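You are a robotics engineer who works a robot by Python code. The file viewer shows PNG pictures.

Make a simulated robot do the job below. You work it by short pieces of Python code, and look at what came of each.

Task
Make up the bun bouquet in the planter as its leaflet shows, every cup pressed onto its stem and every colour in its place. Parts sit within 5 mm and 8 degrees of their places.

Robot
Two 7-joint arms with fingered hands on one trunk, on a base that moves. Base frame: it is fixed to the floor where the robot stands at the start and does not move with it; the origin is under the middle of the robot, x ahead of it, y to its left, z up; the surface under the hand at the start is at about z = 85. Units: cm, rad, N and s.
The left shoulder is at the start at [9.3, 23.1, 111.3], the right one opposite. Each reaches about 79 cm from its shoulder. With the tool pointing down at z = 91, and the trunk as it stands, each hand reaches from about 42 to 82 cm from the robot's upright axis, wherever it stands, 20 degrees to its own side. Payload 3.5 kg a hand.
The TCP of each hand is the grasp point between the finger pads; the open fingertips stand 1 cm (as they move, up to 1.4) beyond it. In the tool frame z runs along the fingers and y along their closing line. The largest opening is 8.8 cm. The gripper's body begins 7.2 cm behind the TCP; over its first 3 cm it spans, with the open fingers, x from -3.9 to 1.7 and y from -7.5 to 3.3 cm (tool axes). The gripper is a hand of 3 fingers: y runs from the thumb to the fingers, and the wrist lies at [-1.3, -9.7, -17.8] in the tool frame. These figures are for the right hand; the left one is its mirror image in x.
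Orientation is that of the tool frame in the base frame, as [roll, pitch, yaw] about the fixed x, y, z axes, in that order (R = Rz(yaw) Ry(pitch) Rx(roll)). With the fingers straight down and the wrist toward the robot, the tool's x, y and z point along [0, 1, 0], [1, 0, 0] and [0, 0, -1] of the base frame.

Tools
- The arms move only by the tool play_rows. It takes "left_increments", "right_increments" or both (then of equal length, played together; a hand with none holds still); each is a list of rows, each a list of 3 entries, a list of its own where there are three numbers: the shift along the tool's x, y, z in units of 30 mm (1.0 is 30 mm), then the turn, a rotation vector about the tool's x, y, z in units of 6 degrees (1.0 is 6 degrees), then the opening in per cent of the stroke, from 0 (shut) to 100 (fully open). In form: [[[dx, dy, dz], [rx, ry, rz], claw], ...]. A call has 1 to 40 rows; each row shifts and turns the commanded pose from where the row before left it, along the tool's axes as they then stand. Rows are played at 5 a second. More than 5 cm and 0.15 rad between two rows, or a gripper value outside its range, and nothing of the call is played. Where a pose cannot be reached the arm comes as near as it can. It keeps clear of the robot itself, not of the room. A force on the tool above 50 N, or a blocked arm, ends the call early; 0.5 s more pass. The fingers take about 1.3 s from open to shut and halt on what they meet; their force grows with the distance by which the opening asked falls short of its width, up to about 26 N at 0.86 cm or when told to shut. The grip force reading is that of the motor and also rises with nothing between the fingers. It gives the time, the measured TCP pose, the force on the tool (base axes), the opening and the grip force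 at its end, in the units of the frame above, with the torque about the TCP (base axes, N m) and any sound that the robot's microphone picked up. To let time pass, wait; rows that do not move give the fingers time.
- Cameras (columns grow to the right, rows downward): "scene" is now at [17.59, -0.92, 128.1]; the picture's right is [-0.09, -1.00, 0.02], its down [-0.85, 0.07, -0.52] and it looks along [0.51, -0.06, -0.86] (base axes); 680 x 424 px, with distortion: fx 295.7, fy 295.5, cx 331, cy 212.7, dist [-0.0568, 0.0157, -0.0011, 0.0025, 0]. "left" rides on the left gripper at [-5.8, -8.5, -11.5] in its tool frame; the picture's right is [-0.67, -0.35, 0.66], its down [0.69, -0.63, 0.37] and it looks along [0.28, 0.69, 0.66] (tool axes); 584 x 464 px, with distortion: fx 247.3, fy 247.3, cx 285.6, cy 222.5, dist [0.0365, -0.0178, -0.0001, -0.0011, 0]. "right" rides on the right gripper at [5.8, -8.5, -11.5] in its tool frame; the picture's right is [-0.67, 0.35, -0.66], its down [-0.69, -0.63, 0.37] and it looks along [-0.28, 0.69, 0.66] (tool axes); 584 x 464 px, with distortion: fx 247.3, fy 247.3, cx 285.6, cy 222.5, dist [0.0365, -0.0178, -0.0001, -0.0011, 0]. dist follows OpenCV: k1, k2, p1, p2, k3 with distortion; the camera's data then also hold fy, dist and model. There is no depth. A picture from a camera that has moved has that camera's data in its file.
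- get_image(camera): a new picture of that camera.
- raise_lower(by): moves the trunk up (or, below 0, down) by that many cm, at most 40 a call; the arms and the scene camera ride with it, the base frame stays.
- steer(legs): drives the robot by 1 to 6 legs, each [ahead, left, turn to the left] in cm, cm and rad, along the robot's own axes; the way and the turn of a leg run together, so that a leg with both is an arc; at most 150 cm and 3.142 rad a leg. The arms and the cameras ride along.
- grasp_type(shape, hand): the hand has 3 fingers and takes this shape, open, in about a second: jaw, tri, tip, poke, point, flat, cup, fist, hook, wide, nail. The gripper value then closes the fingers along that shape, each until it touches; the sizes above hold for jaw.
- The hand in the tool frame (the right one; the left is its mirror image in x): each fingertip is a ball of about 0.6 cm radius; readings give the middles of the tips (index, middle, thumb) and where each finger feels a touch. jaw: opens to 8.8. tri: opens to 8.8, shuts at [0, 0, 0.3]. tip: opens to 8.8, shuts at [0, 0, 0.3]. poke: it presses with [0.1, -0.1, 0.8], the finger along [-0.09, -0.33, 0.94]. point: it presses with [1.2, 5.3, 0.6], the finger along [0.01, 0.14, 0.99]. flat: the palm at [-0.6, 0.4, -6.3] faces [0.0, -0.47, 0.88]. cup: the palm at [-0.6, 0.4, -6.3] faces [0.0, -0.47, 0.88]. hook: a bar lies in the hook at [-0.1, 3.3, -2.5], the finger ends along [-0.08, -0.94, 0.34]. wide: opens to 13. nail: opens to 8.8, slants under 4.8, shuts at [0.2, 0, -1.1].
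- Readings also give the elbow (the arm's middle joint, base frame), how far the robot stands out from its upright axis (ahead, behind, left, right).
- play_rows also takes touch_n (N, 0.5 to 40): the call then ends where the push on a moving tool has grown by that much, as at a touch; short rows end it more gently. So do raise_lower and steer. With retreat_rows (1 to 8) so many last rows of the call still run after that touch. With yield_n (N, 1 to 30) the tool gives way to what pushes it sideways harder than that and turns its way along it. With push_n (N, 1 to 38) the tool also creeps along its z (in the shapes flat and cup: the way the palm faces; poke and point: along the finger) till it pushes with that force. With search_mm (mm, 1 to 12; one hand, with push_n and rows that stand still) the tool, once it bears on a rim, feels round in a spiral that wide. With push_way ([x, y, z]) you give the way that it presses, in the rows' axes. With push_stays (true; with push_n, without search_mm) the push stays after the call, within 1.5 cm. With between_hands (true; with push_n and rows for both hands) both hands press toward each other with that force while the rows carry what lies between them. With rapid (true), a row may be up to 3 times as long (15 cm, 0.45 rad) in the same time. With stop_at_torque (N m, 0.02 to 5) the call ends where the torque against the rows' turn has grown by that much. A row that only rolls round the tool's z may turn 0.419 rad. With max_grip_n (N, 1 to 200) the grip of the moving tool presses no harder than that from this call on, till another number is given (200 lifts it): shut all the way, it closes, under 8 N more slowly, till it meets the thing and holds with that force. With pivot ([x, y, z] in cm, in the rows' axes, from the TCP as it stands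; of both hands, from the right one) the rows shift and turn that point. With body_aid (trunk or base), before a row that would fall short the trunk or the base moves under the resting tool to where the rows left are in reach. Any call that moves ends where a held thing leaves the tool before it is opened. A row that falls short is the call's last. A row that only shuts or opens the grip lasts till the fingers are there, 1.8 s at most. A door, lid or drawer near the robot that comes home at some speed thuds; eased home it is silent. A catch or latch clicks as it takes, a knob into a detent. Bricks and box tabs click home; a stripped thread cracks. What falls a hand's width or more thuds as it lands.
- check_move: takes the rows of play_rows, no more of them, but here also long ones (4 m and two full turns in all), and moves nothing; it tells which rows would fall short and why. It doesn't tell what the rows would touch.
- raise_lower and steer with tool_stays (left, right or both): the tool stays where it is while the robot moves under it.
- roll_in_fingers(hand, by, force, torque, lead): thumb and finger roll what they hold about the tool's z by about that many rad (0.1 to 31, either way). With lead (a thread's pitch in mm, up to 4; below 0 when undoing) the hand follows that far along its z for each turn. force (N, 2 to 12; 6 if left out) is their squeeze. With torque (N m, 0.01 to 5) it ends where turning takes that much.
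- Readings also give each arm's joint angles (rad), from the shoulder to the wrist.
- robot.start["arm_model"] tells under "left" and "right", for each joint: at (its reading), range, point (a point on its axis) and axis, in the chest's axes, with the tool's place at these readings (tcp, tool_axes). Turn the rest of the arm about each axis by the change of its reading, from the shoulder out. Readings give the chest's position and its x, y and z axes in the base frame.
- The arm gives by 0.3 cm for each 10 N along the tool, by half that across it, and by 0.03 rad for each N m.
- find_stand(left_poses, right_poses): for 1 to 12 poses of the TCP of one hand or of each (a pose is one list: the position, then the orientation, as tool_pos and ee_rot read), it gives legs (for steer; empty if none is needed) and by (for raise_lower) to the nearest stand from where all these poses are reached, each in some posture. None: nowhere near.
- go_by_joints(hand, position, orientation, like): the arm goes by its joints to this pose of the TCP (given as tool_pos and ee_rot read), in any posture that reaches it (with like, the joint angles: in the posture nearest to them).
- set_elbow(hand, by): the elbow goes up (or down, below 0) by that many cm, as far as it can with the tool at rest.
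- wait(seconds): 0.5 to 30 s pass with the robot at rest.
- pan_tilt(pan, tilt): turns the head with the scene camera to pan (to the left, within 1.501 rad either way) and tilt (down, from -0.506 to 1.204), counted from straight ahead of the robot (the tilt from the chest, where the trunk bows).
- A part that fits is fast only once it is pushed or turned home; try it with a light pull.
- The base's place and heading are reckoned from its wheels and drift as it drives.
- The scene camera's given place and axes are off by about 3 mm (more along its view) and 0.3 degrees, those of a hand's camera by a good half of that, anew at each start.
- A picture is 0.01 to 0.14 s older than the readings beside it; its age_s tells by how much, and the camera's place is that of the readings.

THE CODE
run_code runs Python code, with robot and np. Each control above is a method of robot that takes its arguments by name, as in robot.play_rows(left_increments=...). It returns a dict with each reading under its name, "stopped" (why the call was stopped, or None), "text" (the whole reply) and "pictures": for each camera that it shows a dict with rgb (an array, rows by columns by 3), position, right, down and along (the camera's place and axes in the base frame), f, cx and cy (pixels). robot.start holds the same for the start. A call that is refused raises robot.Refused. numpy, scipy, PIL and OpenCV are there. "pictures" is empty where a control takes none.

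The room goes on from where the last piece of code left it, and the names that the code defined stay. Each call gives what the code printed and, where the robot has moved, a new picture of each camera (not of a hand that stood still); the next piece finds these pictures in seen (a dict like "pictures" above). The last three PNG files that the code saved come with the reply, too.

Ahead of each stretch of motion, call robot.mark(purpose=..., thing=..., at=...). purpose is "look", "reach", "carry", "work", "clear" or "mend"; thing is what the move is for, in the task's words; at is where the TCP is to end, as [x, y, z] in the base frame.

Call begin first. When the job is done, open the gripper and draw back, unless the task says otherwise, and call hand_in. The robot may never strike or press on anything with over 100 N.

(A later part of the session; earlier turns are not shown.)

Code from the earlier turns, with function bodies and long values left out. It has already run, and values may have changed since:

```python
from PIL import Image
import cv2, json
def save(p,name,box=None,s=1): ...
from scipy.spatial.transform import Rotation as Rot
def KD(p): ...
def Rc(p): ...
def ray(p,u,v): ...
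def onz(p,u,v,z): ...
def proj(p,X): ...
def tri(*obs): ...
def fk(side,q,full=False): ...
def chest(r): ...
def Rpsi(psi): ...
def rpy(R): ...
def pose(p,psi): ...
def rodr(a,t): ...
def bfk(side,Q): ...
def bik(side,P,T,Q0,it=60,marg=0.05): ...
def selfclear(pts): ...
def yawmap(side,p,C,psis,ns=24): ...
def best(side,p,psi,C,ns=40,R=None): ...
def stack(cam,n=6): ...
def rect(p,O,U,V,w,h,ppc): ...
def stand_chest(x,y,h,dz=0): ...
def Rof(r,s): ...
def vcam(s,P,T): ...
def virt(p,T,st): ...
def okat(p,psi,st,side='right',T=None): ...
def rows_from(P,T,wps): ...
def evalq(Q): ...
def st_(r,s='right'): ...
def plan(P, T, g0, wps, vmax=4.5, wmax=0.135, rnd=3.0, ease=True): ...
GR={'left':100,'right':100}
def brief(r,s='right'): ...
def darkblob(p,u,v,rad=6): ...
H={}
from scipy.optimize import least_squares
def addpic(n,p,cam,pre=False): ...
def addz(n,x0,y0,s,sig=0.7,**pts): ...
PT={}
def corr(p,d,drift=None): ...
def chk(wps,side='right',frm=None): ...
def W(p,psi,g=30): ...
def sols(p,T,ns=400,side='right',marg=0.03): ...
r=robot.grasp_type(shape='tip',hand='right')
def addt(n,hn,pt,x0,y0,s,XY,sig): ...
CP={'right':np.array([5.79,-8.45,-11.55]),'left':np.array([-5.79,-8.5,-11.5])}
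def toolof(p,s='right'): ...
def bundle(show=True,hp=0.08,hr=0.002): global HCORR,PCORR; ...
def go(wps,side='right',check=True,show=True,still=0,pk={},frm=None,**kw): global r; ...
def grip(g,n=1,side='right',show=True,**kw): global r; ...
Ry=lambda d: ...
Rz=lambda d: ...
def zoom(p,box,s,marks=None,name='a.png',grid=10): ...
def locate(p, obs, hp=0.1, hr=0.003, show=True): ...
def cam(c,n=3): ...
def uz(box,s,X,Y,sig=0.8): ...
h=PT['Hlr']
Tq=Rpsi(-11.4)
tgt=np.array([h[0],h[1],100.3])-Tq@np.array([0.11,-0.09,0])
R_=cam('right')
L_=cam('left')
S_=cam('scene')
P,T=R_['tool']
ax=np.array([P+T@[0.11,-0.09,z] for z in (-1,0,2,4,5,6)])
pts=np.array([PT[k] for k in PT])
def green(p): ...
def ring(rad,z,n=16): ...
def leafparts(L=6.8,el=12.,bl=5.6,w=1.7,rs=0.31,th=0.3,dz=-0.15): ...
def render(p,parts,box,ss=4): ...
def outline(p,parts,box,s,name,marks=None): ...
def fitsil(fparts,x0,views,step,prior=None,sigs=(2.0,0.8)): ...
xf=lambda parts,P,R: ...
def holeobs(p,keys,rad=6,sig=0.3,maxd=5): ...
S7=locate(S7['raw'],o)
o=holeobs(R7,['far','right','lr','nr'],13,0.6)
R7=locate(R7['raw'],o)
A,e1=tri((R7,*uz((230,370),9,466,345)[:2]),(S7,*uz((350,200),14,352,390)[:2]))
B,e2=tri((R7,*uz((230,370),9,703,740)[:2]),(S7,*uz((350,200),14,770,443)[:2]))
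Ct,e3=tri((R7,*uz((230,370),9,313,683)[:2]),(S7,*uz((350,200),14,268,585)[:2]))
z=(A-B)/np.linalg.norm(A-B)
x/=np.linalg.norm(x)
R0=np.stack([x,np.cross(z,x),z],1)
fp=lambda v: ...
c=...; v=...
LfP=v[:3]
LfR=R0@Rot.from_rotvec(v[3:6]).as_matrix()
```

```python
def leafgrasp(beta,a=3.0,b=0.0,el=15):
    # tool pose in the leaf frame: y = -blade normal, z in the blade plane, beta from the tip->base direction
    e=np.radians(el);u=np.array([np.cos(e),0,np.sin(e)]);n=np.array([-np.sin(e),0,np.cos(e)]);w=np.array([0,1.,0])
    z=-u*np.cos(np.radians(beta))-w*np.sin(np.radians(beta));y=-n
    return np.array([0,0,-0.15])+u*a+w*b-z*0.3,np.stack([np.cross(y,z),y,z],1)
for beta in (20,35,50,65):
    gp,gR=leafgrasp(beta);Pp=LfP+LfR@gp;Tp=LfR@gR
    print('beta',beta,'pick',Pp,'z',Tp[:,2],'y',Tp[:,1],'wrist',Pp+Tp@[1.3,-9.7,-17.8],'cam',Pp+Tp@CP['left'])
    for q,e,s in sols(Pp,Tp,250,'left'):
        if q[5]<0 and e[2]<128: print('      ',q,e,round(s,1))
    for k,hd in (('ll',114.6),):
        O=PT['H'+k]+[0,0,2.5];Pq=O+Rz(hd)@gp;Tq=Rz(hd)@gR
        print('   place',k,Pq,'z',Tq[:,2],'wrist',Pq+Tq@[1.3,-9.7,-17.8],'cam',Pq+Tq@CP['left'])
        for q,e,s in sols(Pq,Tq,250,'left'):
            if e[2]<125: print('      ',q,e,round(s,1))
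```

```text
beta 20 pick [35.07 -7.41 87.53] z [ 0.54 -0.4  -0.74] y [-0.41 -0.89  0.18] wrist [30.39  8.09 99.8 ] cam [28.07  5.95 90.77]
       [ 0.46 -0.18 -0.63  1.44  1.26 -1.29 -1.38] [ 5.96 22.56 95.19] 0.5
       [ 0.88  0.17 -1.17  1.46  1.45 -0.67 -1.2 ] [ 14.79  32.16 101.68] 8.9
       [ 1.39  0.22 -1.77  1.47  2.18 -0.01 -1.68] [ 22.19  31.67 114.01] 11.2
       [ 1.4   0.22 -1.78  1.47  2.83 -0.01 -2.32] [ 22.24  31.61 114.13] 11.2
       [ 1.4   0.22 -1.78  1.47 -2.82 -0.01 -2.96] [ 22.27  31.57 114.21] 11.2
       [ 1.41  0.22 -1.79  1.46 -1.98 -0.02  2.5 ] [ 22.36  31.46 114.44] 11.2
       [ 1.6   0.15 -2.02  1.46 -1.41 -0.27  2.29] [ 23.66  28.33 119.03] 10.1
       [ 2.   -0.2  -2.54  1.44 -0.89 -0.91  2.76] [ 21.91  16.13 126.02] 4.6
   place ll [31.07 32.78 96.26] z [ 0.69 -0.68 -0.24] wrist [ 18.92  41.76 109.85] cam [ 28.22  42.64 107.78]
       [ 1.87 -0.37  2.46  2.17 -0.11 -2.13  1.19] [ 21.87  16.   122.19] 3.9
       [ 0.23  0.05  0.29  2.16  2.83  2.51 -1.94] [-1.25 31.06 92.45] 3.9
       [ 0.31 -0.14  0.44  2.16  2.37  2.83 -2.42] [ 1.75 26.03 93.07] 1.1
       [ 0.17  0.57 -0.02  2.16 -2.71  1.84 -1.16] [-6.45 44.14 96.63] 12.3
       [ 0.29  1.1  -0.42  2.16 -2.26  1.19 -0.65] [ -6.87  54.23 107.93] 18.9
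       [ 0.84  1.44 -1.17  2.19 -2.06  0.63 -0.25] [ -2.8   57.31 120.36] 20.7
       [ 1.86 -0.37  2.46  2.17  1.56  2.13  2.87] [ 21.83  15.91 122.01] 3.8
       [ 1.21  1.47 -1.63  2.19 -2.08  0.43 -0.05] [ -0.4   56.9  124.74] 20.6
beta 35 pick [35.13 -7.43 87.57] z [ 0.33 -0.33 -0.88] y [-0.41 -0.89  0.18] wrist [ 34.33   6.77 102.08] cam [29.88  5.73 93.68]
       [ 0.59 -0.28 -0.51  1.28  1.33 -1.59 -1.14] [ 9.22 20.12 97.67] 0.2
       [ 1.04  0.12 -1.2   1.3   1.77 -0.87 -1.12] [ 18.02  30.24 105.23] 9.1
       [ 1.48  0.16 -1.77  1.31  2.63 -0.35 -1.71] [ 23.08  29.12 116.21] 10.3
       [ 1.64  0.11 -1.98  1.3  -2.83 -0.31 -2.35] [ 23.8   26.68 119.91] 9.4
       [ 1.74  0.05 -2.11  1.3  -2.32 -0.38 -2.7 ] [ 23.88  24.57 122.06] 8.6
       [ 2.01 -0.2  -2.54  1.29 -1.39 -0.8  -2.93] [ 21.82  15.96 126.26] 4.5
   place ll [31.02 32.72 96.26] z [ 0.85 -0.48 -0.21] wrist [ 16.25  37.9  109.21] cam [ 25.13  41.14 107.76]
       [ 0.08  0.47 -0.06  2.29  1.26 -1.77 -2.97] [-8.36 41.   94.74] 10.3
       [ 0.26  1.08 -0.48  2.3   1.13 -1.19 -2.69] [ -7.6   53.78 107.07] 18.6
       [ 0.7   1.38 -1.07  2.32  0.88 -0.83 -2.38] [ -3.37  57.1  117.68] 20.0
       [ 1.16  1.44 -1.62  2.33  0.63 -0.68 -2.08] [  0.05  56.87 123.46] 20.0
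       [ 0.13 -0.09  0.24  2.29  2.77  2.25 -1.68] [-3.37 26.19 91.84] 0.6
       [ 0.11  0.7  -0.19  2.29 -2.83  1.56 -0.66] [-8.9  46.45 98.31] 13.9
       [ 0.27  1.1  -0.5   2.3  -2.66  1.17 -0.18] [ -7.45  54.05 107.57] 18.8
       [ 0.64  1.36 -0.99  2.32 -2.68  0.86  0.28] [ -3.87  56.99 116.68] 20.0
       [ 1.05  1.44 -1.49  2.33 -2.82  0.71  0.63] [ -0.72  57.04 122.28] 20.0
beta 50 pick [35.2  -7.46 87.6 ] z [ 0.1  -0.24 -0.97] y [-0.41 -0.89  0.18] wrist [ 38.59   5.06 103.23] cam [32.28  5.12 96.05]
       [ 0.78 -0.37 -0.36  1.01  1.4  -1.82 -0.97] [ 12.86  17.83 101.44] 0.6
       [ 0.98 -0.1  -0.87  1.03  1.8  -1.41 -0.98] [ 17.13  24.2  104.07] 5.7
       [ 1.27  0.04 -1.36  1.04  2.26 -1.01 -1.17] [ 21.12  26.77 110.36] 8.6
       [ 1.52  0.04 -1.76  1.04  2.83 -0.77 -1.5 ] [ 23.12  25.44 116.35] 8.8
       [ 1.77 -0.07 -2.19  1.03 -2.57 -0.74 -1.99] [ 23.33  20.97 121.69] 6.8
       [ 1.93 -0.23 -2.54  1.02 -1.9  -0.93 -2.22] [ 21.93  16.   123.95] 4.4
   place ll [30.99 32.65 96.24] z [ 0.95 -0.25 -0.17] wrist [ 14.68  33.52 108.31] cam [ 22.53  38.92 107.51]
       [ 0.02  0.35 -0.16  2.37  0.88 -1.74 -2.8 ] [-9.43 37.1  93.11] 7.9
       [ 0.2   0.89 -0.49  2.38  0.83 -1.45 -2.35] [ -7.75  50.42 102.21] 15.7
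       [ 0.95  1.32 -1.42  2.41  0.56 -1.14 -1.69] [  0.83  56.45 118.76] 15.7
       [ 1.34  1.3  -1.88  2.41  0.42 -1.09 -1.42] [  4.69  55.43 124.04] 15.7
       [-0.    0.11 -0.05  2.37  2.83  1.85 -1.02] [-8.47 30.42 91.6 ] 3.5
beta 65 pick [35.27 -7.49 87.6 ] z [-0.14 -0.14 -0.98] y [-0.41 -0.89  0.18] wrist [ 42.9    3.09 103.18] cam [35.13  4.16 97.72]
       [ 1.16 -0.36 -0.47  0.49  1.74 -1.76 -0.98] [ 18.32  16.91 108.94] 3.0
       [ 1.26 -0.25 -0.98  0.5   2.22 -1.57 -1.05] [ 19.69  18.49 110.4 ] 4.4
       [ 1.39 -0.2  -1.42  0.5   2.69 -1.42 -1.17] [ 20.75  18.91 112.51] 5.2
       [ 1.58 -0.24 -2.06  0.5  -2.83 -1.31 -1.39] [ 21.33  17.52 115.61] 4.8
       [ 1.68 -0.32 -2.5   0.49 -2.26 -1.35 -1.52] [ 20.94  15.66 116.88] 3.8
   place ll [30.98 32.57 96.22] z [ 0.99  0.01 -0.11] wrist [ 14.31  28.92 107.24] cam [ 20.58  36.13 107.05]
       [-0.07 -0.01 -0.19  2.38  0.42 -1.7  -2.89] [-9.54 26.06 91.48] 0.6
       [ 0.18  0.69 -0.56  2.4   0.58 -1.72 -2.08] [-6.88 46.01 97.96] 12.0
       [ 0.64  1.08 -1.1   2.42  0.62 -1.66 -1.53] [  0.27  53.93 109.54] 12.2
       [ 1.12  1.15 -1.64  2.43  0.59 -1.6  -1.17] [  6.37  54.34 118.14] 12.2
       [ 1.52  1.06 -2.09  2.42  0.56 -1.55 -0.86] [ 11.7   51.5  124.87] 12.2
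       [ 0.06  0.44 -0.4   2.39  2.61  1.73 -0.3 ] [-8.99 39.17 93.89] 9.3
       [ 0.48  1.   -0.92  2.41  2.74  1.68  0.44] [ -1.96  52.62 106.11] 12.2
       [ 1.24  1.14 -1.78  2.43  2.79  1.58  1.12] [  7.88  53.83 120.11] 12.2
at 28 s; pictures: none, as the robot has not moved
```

```python
def edgegrasp(sign,a=2.9,el=15,skew=0,tilt=None):
    # leaf frame -> tool pose; sign +1: fingers on the leaf's +y edge
    e=np.radians(el);u=np.array([np.cos(e),0,np.sin(e)]);t=np.radians(el if tilt is None else tilt);n=np.array([-np.sin(t),0,np.cos(t)])
    z=-n;y=rodr(n,np.radians(skew))@np.array([0,sign,0.]);T=np.stack([np.cross(y,z),y,z],1)
    return np.array([0,0,-0.15])+u*a-T@[-0.2,0,0.25],T
def leafpick(i,g): return PT['LT%d'%i]+Ry(4)@g[0],Ry(4)@g[1]
def leafplace(k,g,hd): return PT['H'+k]+[0,0,2.5]+Rz(hd)@g[0],Rz(hd)@g[1]
up_=lambda w,dz,g=40:(w[0]+[0,0,dz],w[1],g)
HD={'lr':-101.4,'ll':114.6,'lf':186.6}
for i in (2,3):
  for tilt in (15,5):
    g=edgegrasp(1,tilt=tilt);a=leafpick(i,g);b=leafplace('lr',g,HD['lr'])
    print(i,tilt,'lr',chk([W((43,-8,104),45),up_(a,8),up_(a,0),up_(a,8),W((43,-5,105),40),up_(b,7),up_(b,0)]))
    for skew in (0,15,25):
        g=edgegrasp(-1,skew=skew,tilt=tilt);a=leafpick(i,g);b=leafplace('lf',g,HD['lf'])
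        print(i,tilt,skew,'lf',chk([W((48,-15,104),0),up_(a,8),up_(a,0),up_(a,8),W((46,-10,105),20),up_(b,7),up_(b,0)])[:200])
```

```text
2 15 lr every row is in reach
2 15 0 lf right hand would fall short: row 5, 6, 7 (row 5: the arm would meet the robot's body; short by 0.3 cm and 0.017 rad; another posture of the arm reaches the last pose; with body_aid the robot looks for
2 15 15 lf right hand would fall short: row 2, 3, 4, 5 (row 2: joint 7 at its end (1 is at the shoulder); short by 3.2 cm and 0.209 rad; another posture of the arm reaches the last pose; with body_aid the robot 
2 15 25 lf every row is in reach
2 5 lr every row is in reach
2 5 0 lf right hand would fall short: row 5, 6, 7 (row 5: the arm would meet the robot's body; short by 0.3 cm and 0.017 rad; another posture of the arm reaches the last pose; with body_aid the robot looks for
2 5 15 lf right hand would fall short: row 3, 4 (row 3: joint 3, 7 at its end (1 is at the shoulder); short by 8.0 cm and 0.017 rad; another posture of the arm reaches the last pose; with body_aid the robot loo
2 5 25 lf every row is in reach
3 15 lr every row is in reach
3 15 0 lf right hand would fall short: row 3, 4, 6, 7 (row 3: joint 2, 7 at its end (1 is at the shoulder); short by 7.1 cm and 0.017 rad; another posture of the arm reaches the last pose; with body_aid the rob
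3 15 15 lf every row is in reach
3 15 25 lf every row is in reach
3 5 lr every row is in reach
3 5 0 lf every row is in reach
3 5 15 lf every row is in reach
3 5 25 lf every row is in reach
at 28 s; pictures: scene
```

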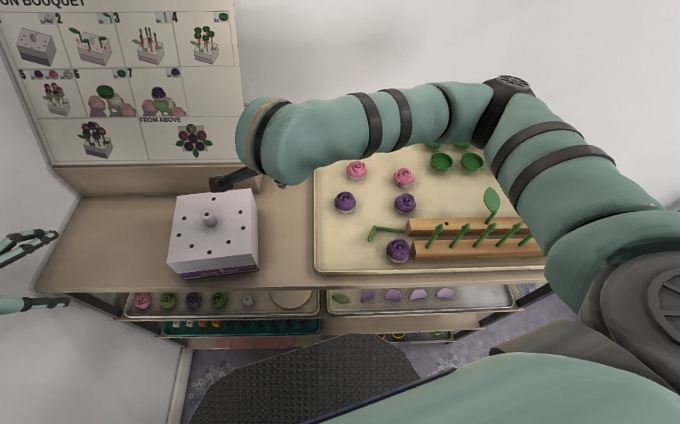

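```python
g2=edgegrasp(1);a=leafpick(2,g2);print(a[0])
robot.mark(purpose='reach',thing='second leaf',at=a[0].tolist())
r=robot.grasp_type(shape='jaw',hand='right');GR['right']=100
go([W((43,-10,104),45,75),(a[0]-a[1][:,2]*7,a[1],55),(a[0]-a[1][:,2]*2.2,a[1],55)],pk=dict(rnd=6),still=1)
print(r['right_fingertips'])
def tipsw(q,side='right'): P,T=q['tool'];return P+np.array(r[side+'_fingertips'])@T.T
R_=cam('right');S_=cam('scene');pts=np.array([PT[k] for k in PT])
lp=xf(leafparts(6.5,15),PT['LT2'],Ry(4))
outline(R_,lp,(60,130,380,360),4,'a.png',[(pts,(255,0,0)),(tipsw(R_),(0,255,255))]);outline(S_,lp,(450,160,550,250),10,'b.png',[(pts,(255,0,0)),(tipsw(R_),(0,255,255))])
```

```text
[ 39.84 -32.76  92.57]
t 31.9 | tool_pos=[39.53, -32.82, 94.53] ee_rot=[3.134, 0.194, 3.141] force=[0.4, -0.1, 0.4] wrist_torque=[0.0, 0.01, 0.0] opening=4.96 finger_force=0.1 joint angles=[-0.229, 1.175, 0.319, 1.763, 2.281, -1.583, -0.963] elbow=[8.74, -46.98, 110.94]
   ! right joints allow a turn about the tool's z of: [5.236, -3.316]
[[0.5, 2.98, 0.41], [-0.89, 3.08, 0.33], [-0.01, -2.95, 0.34]]
at 32 s; pictures: scene, right, a.png, b.png
```

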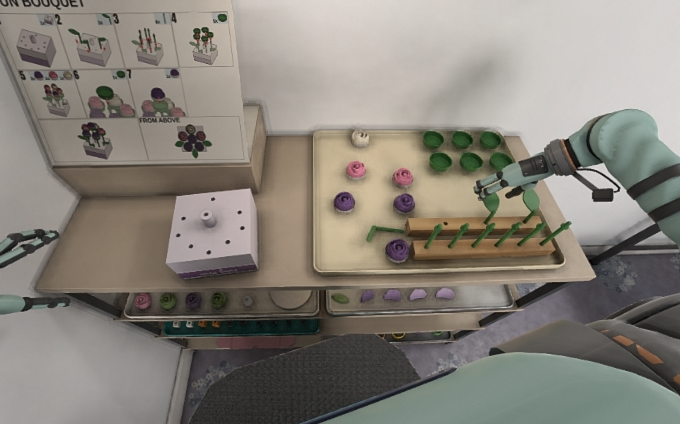

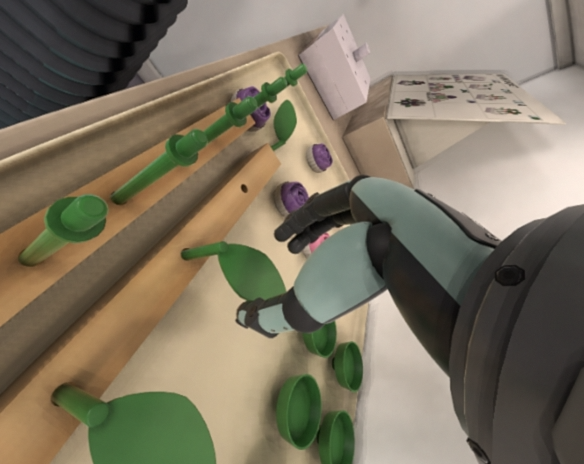

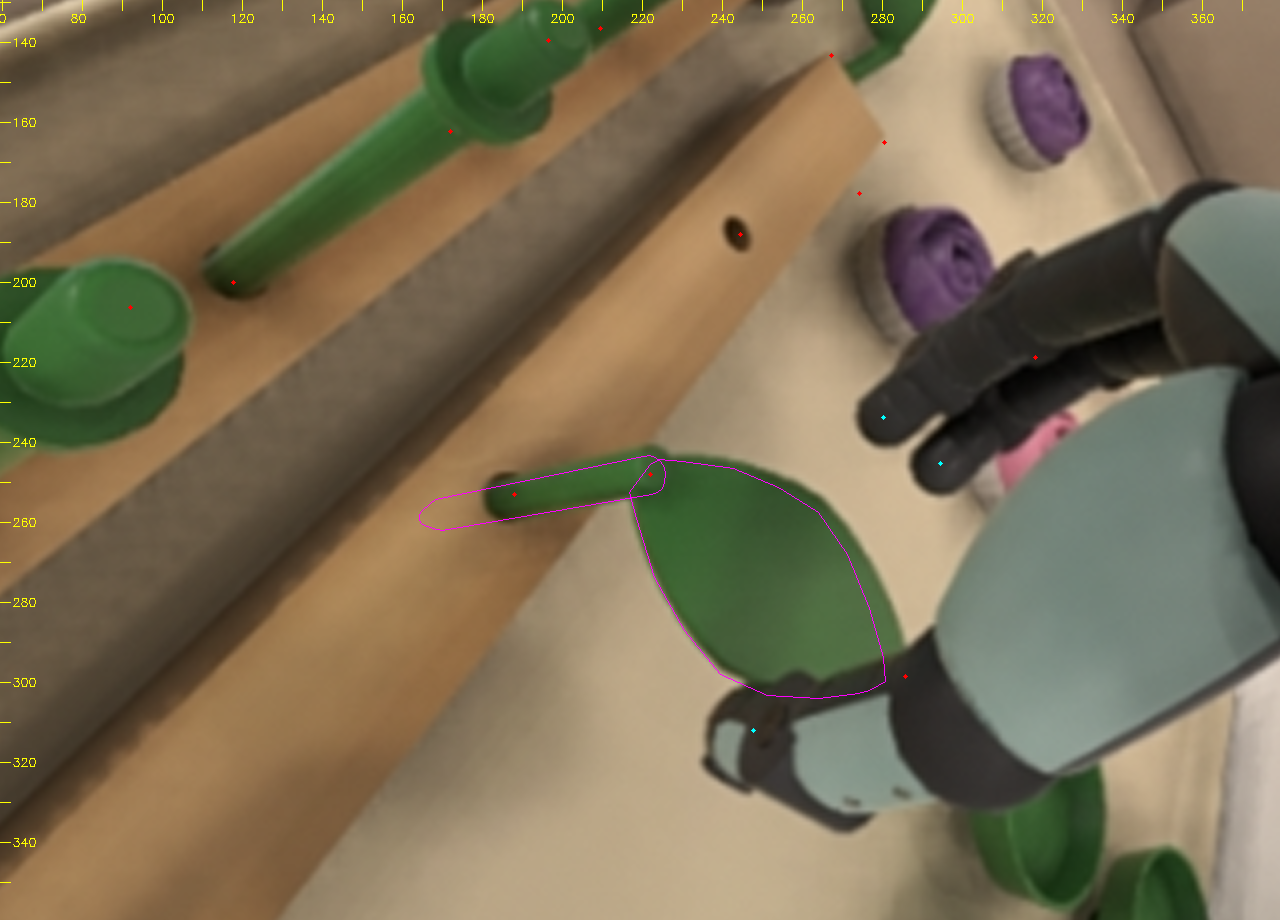

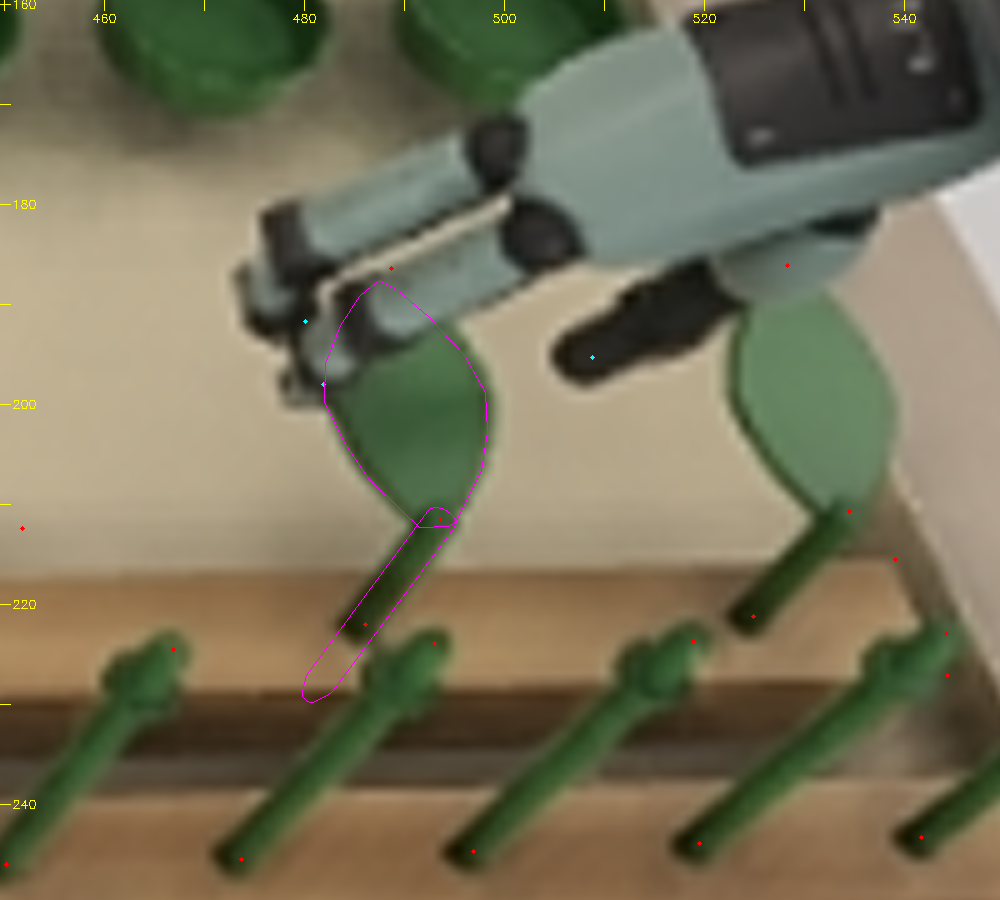

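```python
bx=(60,130)
o={'LB1':uz(bx,4,737,233,0.4),'RB':uz(bx,4,835,55),'RA':uz(bx,4,884,143),'LB2':uz(bx,4,508,496,1),'ST4':uz(bx,4,545,33,1.5),'ST5':uz(bx,4,128,302,2.5),'SB4':uz(bx,4,234,271,1)}
o.update(holeobs(R_,['nr','lr','right','lf'],2,0.7,2.5));R8=locate(R_['raw'],o)
def boxmask(box,polys):
    mm=np.ones((box[3]-box[1],box[2]-box[0]),np.float32)
    for pl in polys: cv2.fillPoly(mm,[np.round(np.array(pl)-box[:2]).astype(np.int32)],0)
    return mm
b1=(192,232,296,312);m1=boxmask(b1,[[(236,312),(240,298),(262,294),(284,289),(296,280),(296,312)]])
b2=(127,328,180,378);b3=(476,183,504,218);b4=(80,228,126,272)
fp=lambda v:xf(leafparts(6.5,v[6],v[7],v[8],v[9],v[10],v[11])[::-1][:1]+[np.concatenate([ring(v[9],0),ring(v[9],-3.6)])],v[:3],Rot.from_rotvec(v[3:6]).as_matrix())
v,c=fitsil(fp,[*PT['LT2'],0,0.07,0,19,5.6,1.7,0.33,0.3,-0.15],[(R8,b1,m1),(PCORR['r5'],b2,None),(PCORR['s5'],b3,None),(PCORR['r2'],b4,None)],[.03]*3+[.01]*3+[.7,.04,.03,.015,.04,.03],prior=lambda v:(v[6:]-[19,5.6,1.7,.33,.3,-.15])/[3,.1,.1,.05,.1,.1])
print(v,np.degrees(v[3:6]),c)
outline(R8,fp(v),(170,220,310,330),8,'a.png');outline(PCORR['r5'],fp(v),(110,320,190,390),10,'b.png')
L2v=v
```

```text
locate right 11 d [0.01 0.04 0.  ] [-0.04  0.08  0.08] res max 2.30 tool [ 39.68 -32.87  94.58]
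[ 37.19 -32.76  91.99  -0.     0.06  -0.    19.76   5.71   1.77   0.36   0.3   -0.19] [-0.07  3.15 -0.22] 6.627648633416467
at 32 s; pictures: a.png, b.png
```

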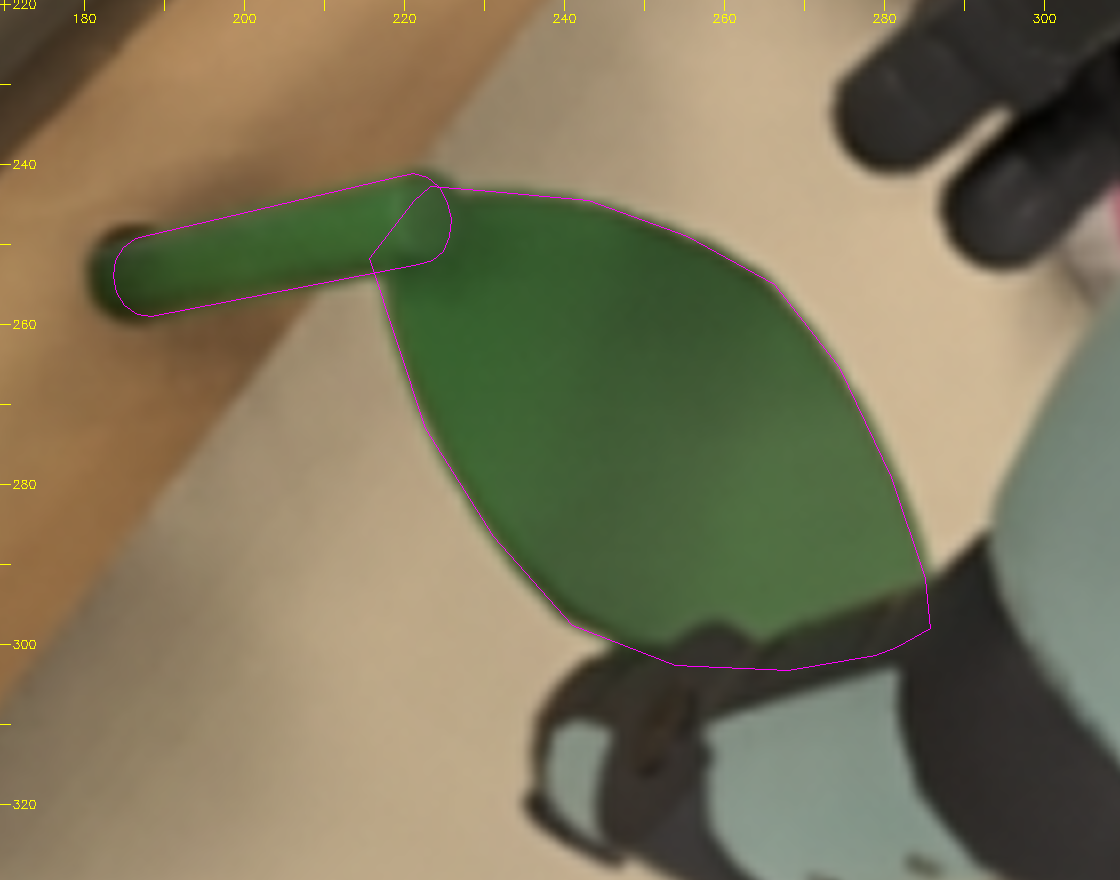

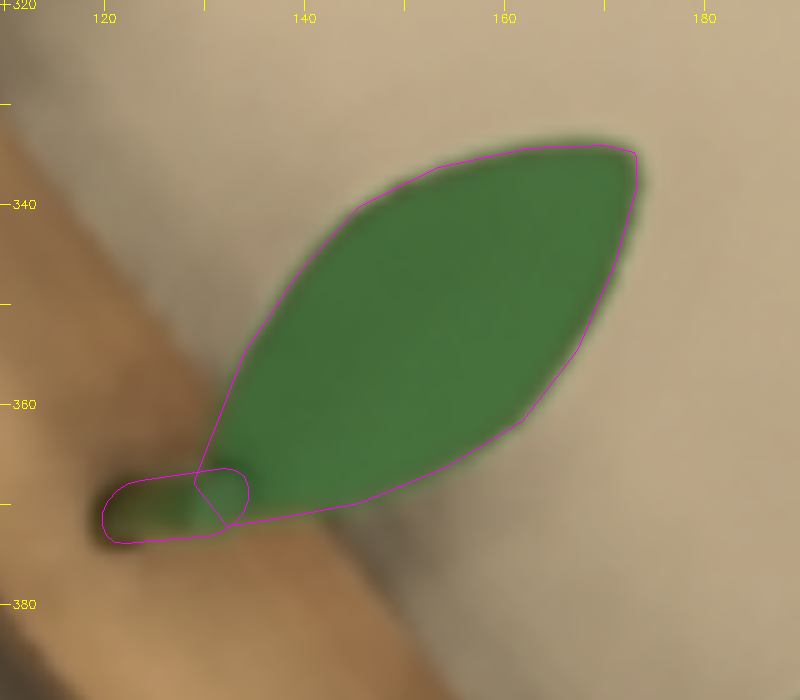

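```python
LF=lambda L=6.5:leafparts(L,20,5.7,1.76,0.35,0.3,-0.19)
def edgegrasp(sign,a=2.95,el=20,skew=0,tilt=None):
    e=np.radians(el);u=np.array([np.cos(e),0,np.sin(e)]);t=np.radians(el if tilt is None else tilt);n=np.array([-np.sin(t),0,np.cos(t)])
    z=-n;y=rodr(n,np.radians(skew))@np.array([0,sign,0.]);T=np.stack([np.cross(y,z),y,z],1)
    return np.array([0,0,-0.19])+u*a-T@[-0.15,0,0.3],T
g2=edgegrasp(1,tilt=17);L2P=L2v[:3];L2R=Ry(3.2)
a=(L2P+L2R@g2[0],L2R@g2[1]);print(a[0])
b=leafplace('lr',g2,HD['lr']);print(chk([up_(a,0),up_(a,8),W((43,-5,105),40),up_(b,7),up_(b,0)]))
go([(a[0],a[1],52)],frm=R8['tool'],pk=dict(vmax=1.5),still=1)
R_=cam('right');S_=cam('scene');print(R_['tool'][0])
outline(R_,xf(LF(),L2P,L2R),(170,180,350,350),6,'a.png',[(pts,(255,0,0)),(tipsw(R_),(0,255,255))]);outline(S_,xf(LF(),L2P,L2R),(460,170,530,230),14,'b.png',[(pts,(255,0,0)),(tipsw(R_),(0,255,255))])
```

```text
[ 39.79 -32.76  92.91]
every row is in reach
t 33.1 | tool_pos=[39.64, -32.75, 92.88] ee_rot=[-3.139, 0.237, 3.141] force=[0.3, 0.4, 0.4] wrist_torque=[0.01, 0.03, 0.01] opening=4.6 finger_force=0.1 joint angles=[-0.232, 1.107, 0.33, 1.778, 2.203, -1.569, -1.0] elbow=[8.21, -46.49, 109.4]
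   ! right joints allow a turn about the tool's z of: [5.411, -3.316]
[ 39.76 -32.75  92.99]
at 33 s; pictures: scene, right, a.png, b.png
```

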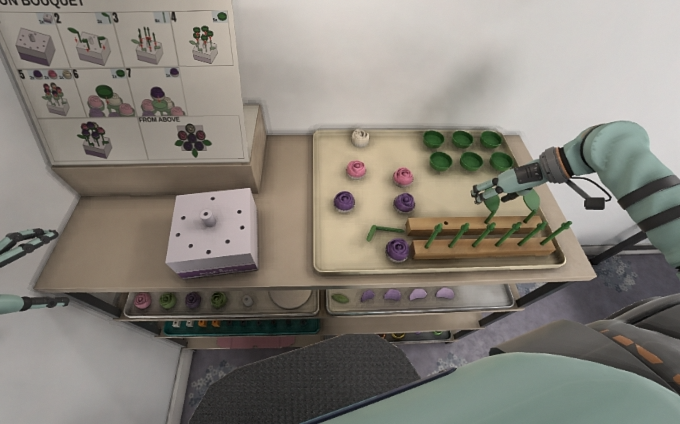

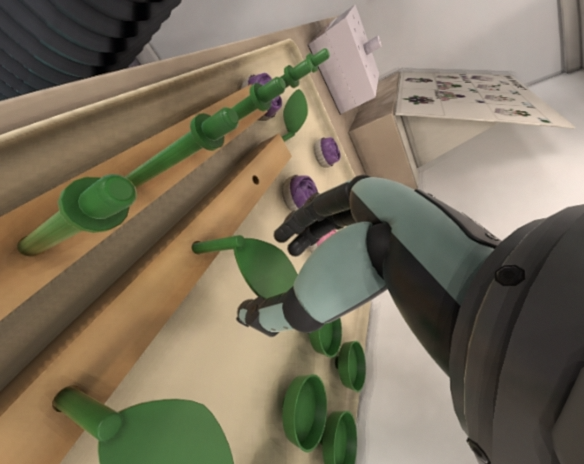

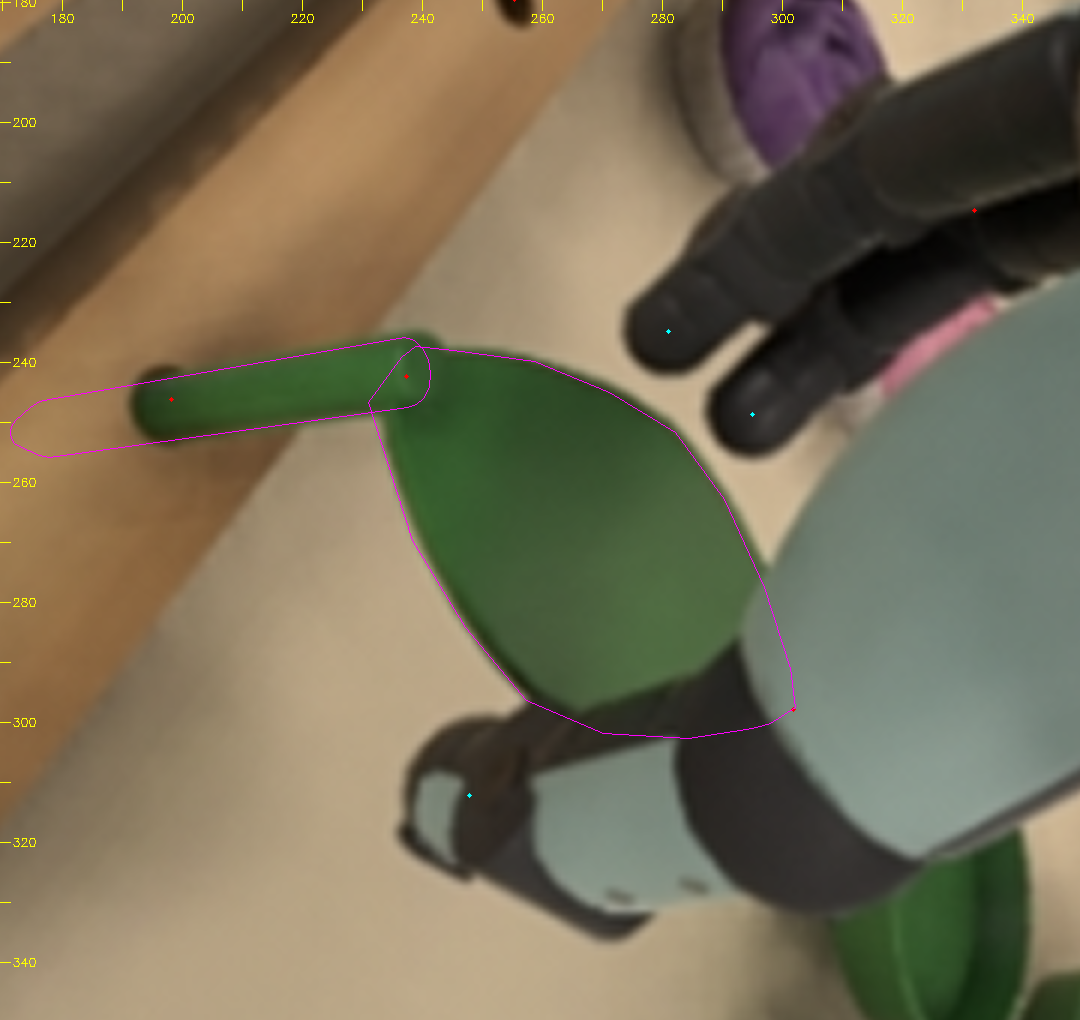

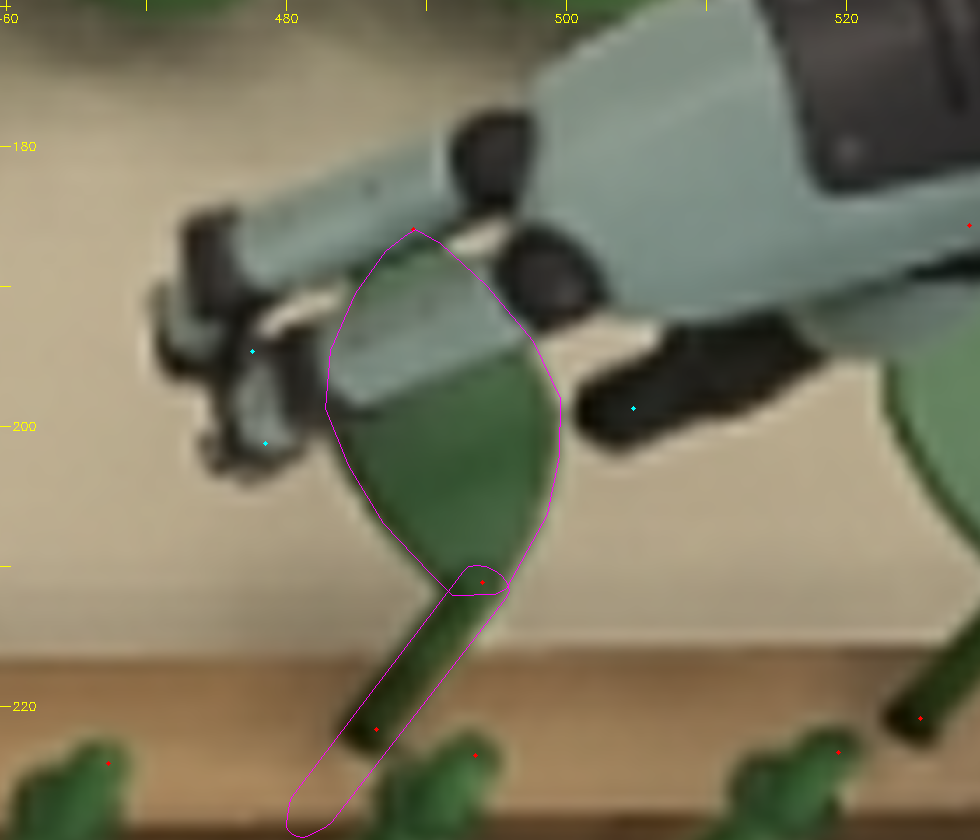

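```python
grip(0,max_grip_n=4)
grip(0,3)
R_=cam('right')
outline(R_,xf(LF(),L2P,L2R),(170,180,350,350),6,'a.png',[(tipsw(R_),(0,255,255))])
```

```text
t 34.5 | tool_pos=[39.62, -32.75, 92.88] ee_rot=[-3.141, 0.237, 3.141] force=[0.0, 0.0, -0.4] wrist_torque=[0.02, 0.0, 0.04] opening=2.87 finger_force=3.8 joint angles=[-0.232, 1.105, 0.33, 1.777, 2.203, -1.569, -1.0] elbow=[8.21, -46.49, 109.4]
    right_touch: [[0.42, 1.64, 0.46], [-0.79, 1.58, 0.33], [0.05, -1.94, 0.31]]
   ! right joints allow a turn about the tool's z of: [5.411, -3.316]
   tips [[0.46, 1.95, 0.38], [-0.89, 1.91, 0.22], [-0.03, -2.36, 0.27]]
t 35.2 | tool_pos=[39.63, -32.75, 92.88] ee_rot=[-3.141, 0.237, 3.141] force=[-0.2, 0.1, 0.0] wrist_torque=[0.04, -0.03, -0.03] opening=2.87 finger_force=3.9 joint angles=[-0.232, 1.105, 0.33, 1.777, 2.203, -1.569, -1.0] elbow=[8.21, -46.49, 109.4]
    right_touch: [[0.41, 1.62, 0.38], [-0.75, 1.53, 0.46], [-0.05, -1.92, 0.33]]
   ! right joints allow a turn about the tool's z of: [5.411, -3.316]
   tips [[0.46, 1.95, 0.38], [-0.96, 2.05, 0.39], [0.06, -2.48, 0.28]]
at 35 s; pictures: scene, right, a.png
```

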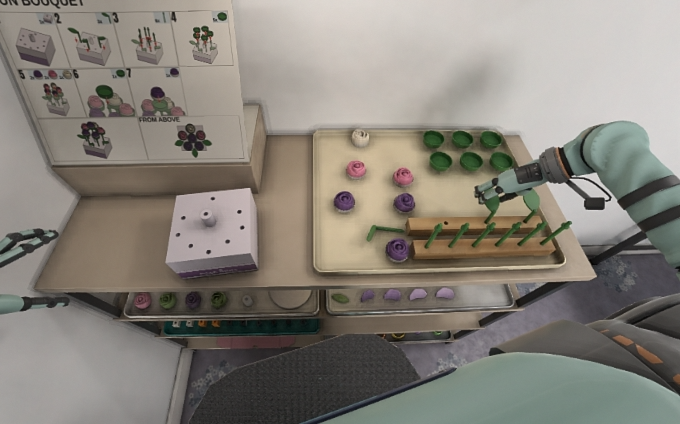

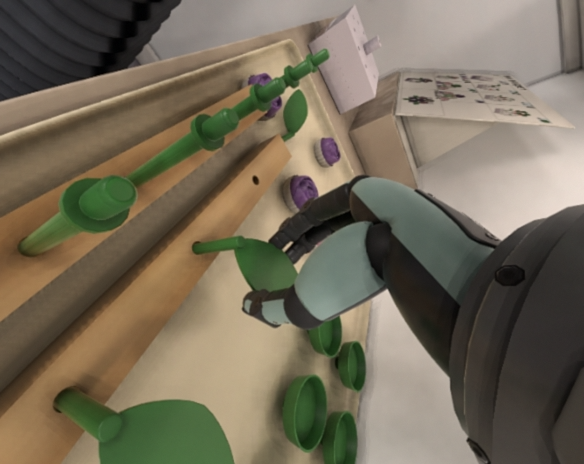

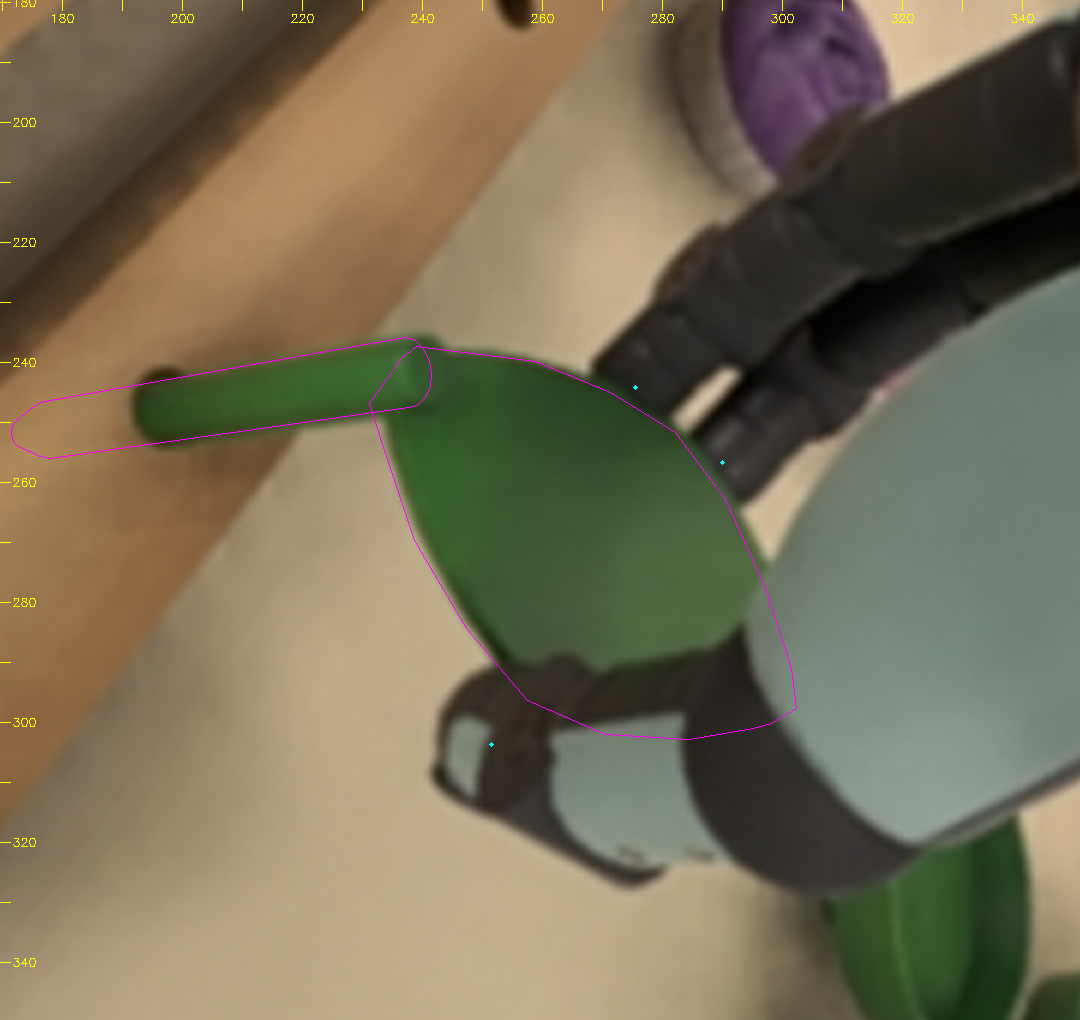

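```python
P,T=st_(r);Ph,Th=R_['tool'];inh=(Th.T@(L2P-Ph),Th.T@L2R)
robot.mark(purpose='carry',thing='second leaf',at=b[0].tolist())
go([(P+L2R[:,2]*4.0,T,0)],pk=dict(vmax=1.3),still=1)
R_=cam('right');Ph,Th=R_['tool']
outline(R_,xf(LF(),Ph+Th@inh[0],Th@inh[1]),(150,180,350,350),6,'a.png',[(tipsw(R_),(0,255,255))])
```

```text
t 36.6 | tool_pos=[39.71, -32.89, 96.9] ee_rot=[-3.139, 0.237, 3.141] force=[0.5, -0.2, 0.0] wrist_torque=[0.01, -0.01, 0.01] opening=2.99 finger_force=3.2 joint angles=[-0.258, 1.19, 0.394, 1.815, 2.288, -1.588, -0.935] elbow=[8.64, -47.32, 111.47]
    right_touch: [[0.51, 1.65, 0.35], [-0.78, 1.48, 0.37], [0.07, -1.86, 0.31]]
   ! right joints allow a turn about the tool's z of: [5.236, -3.316]
at 37 s; pictures: scene, right, a.png
```

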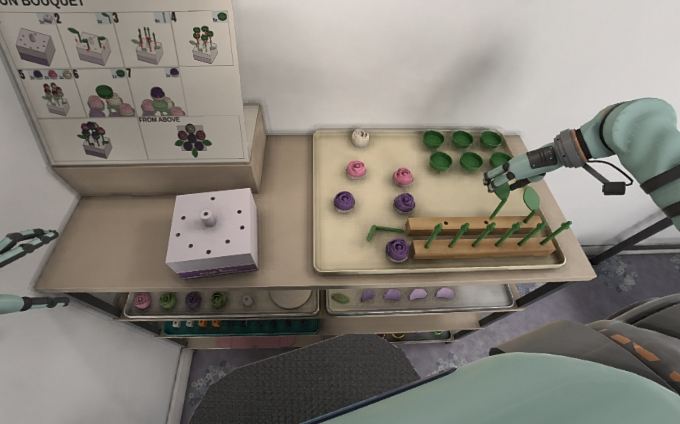

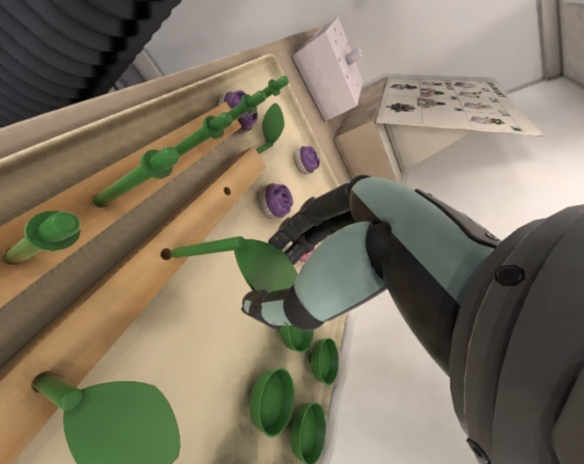

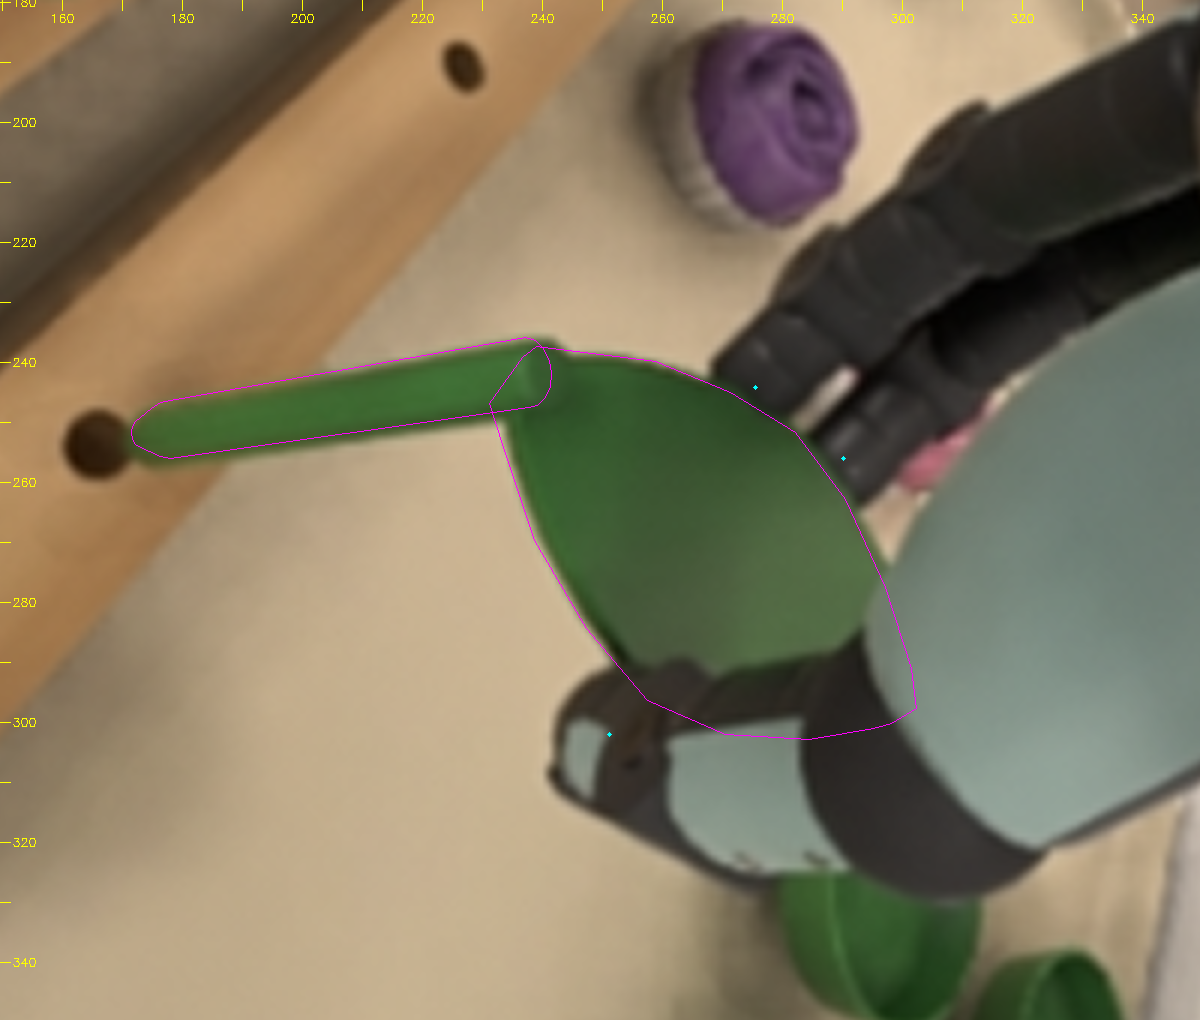

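```python
def toolfor(O,R,inh): T=R@inh[1].T;return O-T@inh[0],T
P,T=st_(r);h=PT['Hlr'];b=toolfor(h+[0,0,6.5+1.0],Rz(HD['lr']),inh)
Tm=Rz(-50)@T
go([(P+[0.5,0,6],Rz(-4)@T,0),(np.array([43,-8,105.]),Tm,0),(b[0]+[0,0,3],b[1],0),(b[0],b[1],0)],pk=dict(rnd=5,vmax=3.3,wmax=0.11),still=1)
R_=cam('right');L_=cam('left');S_=cam('scene');Ph,Th=R_['tool'];print(Ph,b[0])
lp=xf(LF(),Ph+Th@inh[0],Th@inh[1]);pts=np.array([PT[k] for k in PT if k[0]=='H'])
outline(R_,lp,(60,130,350,350),4,'a.png',[(pts,(255,0,0))]);outline(L_,lp,(440,110,584,270),7,'b.png',[(pts,(255,0,0))]);outline(S_,lp,(170,170,300,270),8,'c.png',[(pts,(255,0,0))])
```

```text
t 41.9 | tool_pos=[33.42, 15.73, 101.52] ee_rot=[-3.137, 0.299, 1.38] force=[0.7, 0.3, -0.2] wrist_torque=[-0.03, -0.01, 0.02] opening=3.05 finger_force=4.0 joint angles=[1.955, 0.262, -1.7, 1.67, 2.168, -2.098, 2.834] elbow=[31.51, -3.51, 131.25]
    right_touch: [[0.37, 1.62, 0.23], [-0.87, 1.56, 0.25], [-0.05, -1.9, 0.17]]
   ! right joints allow a turn about the tool's z of: [0.349, -2.967]
[ 33.44  15.73 101.56] [ 33.38  15.58 101.71]
at 42 s; pictures: scene, right, a.png, b.png, c.png
```

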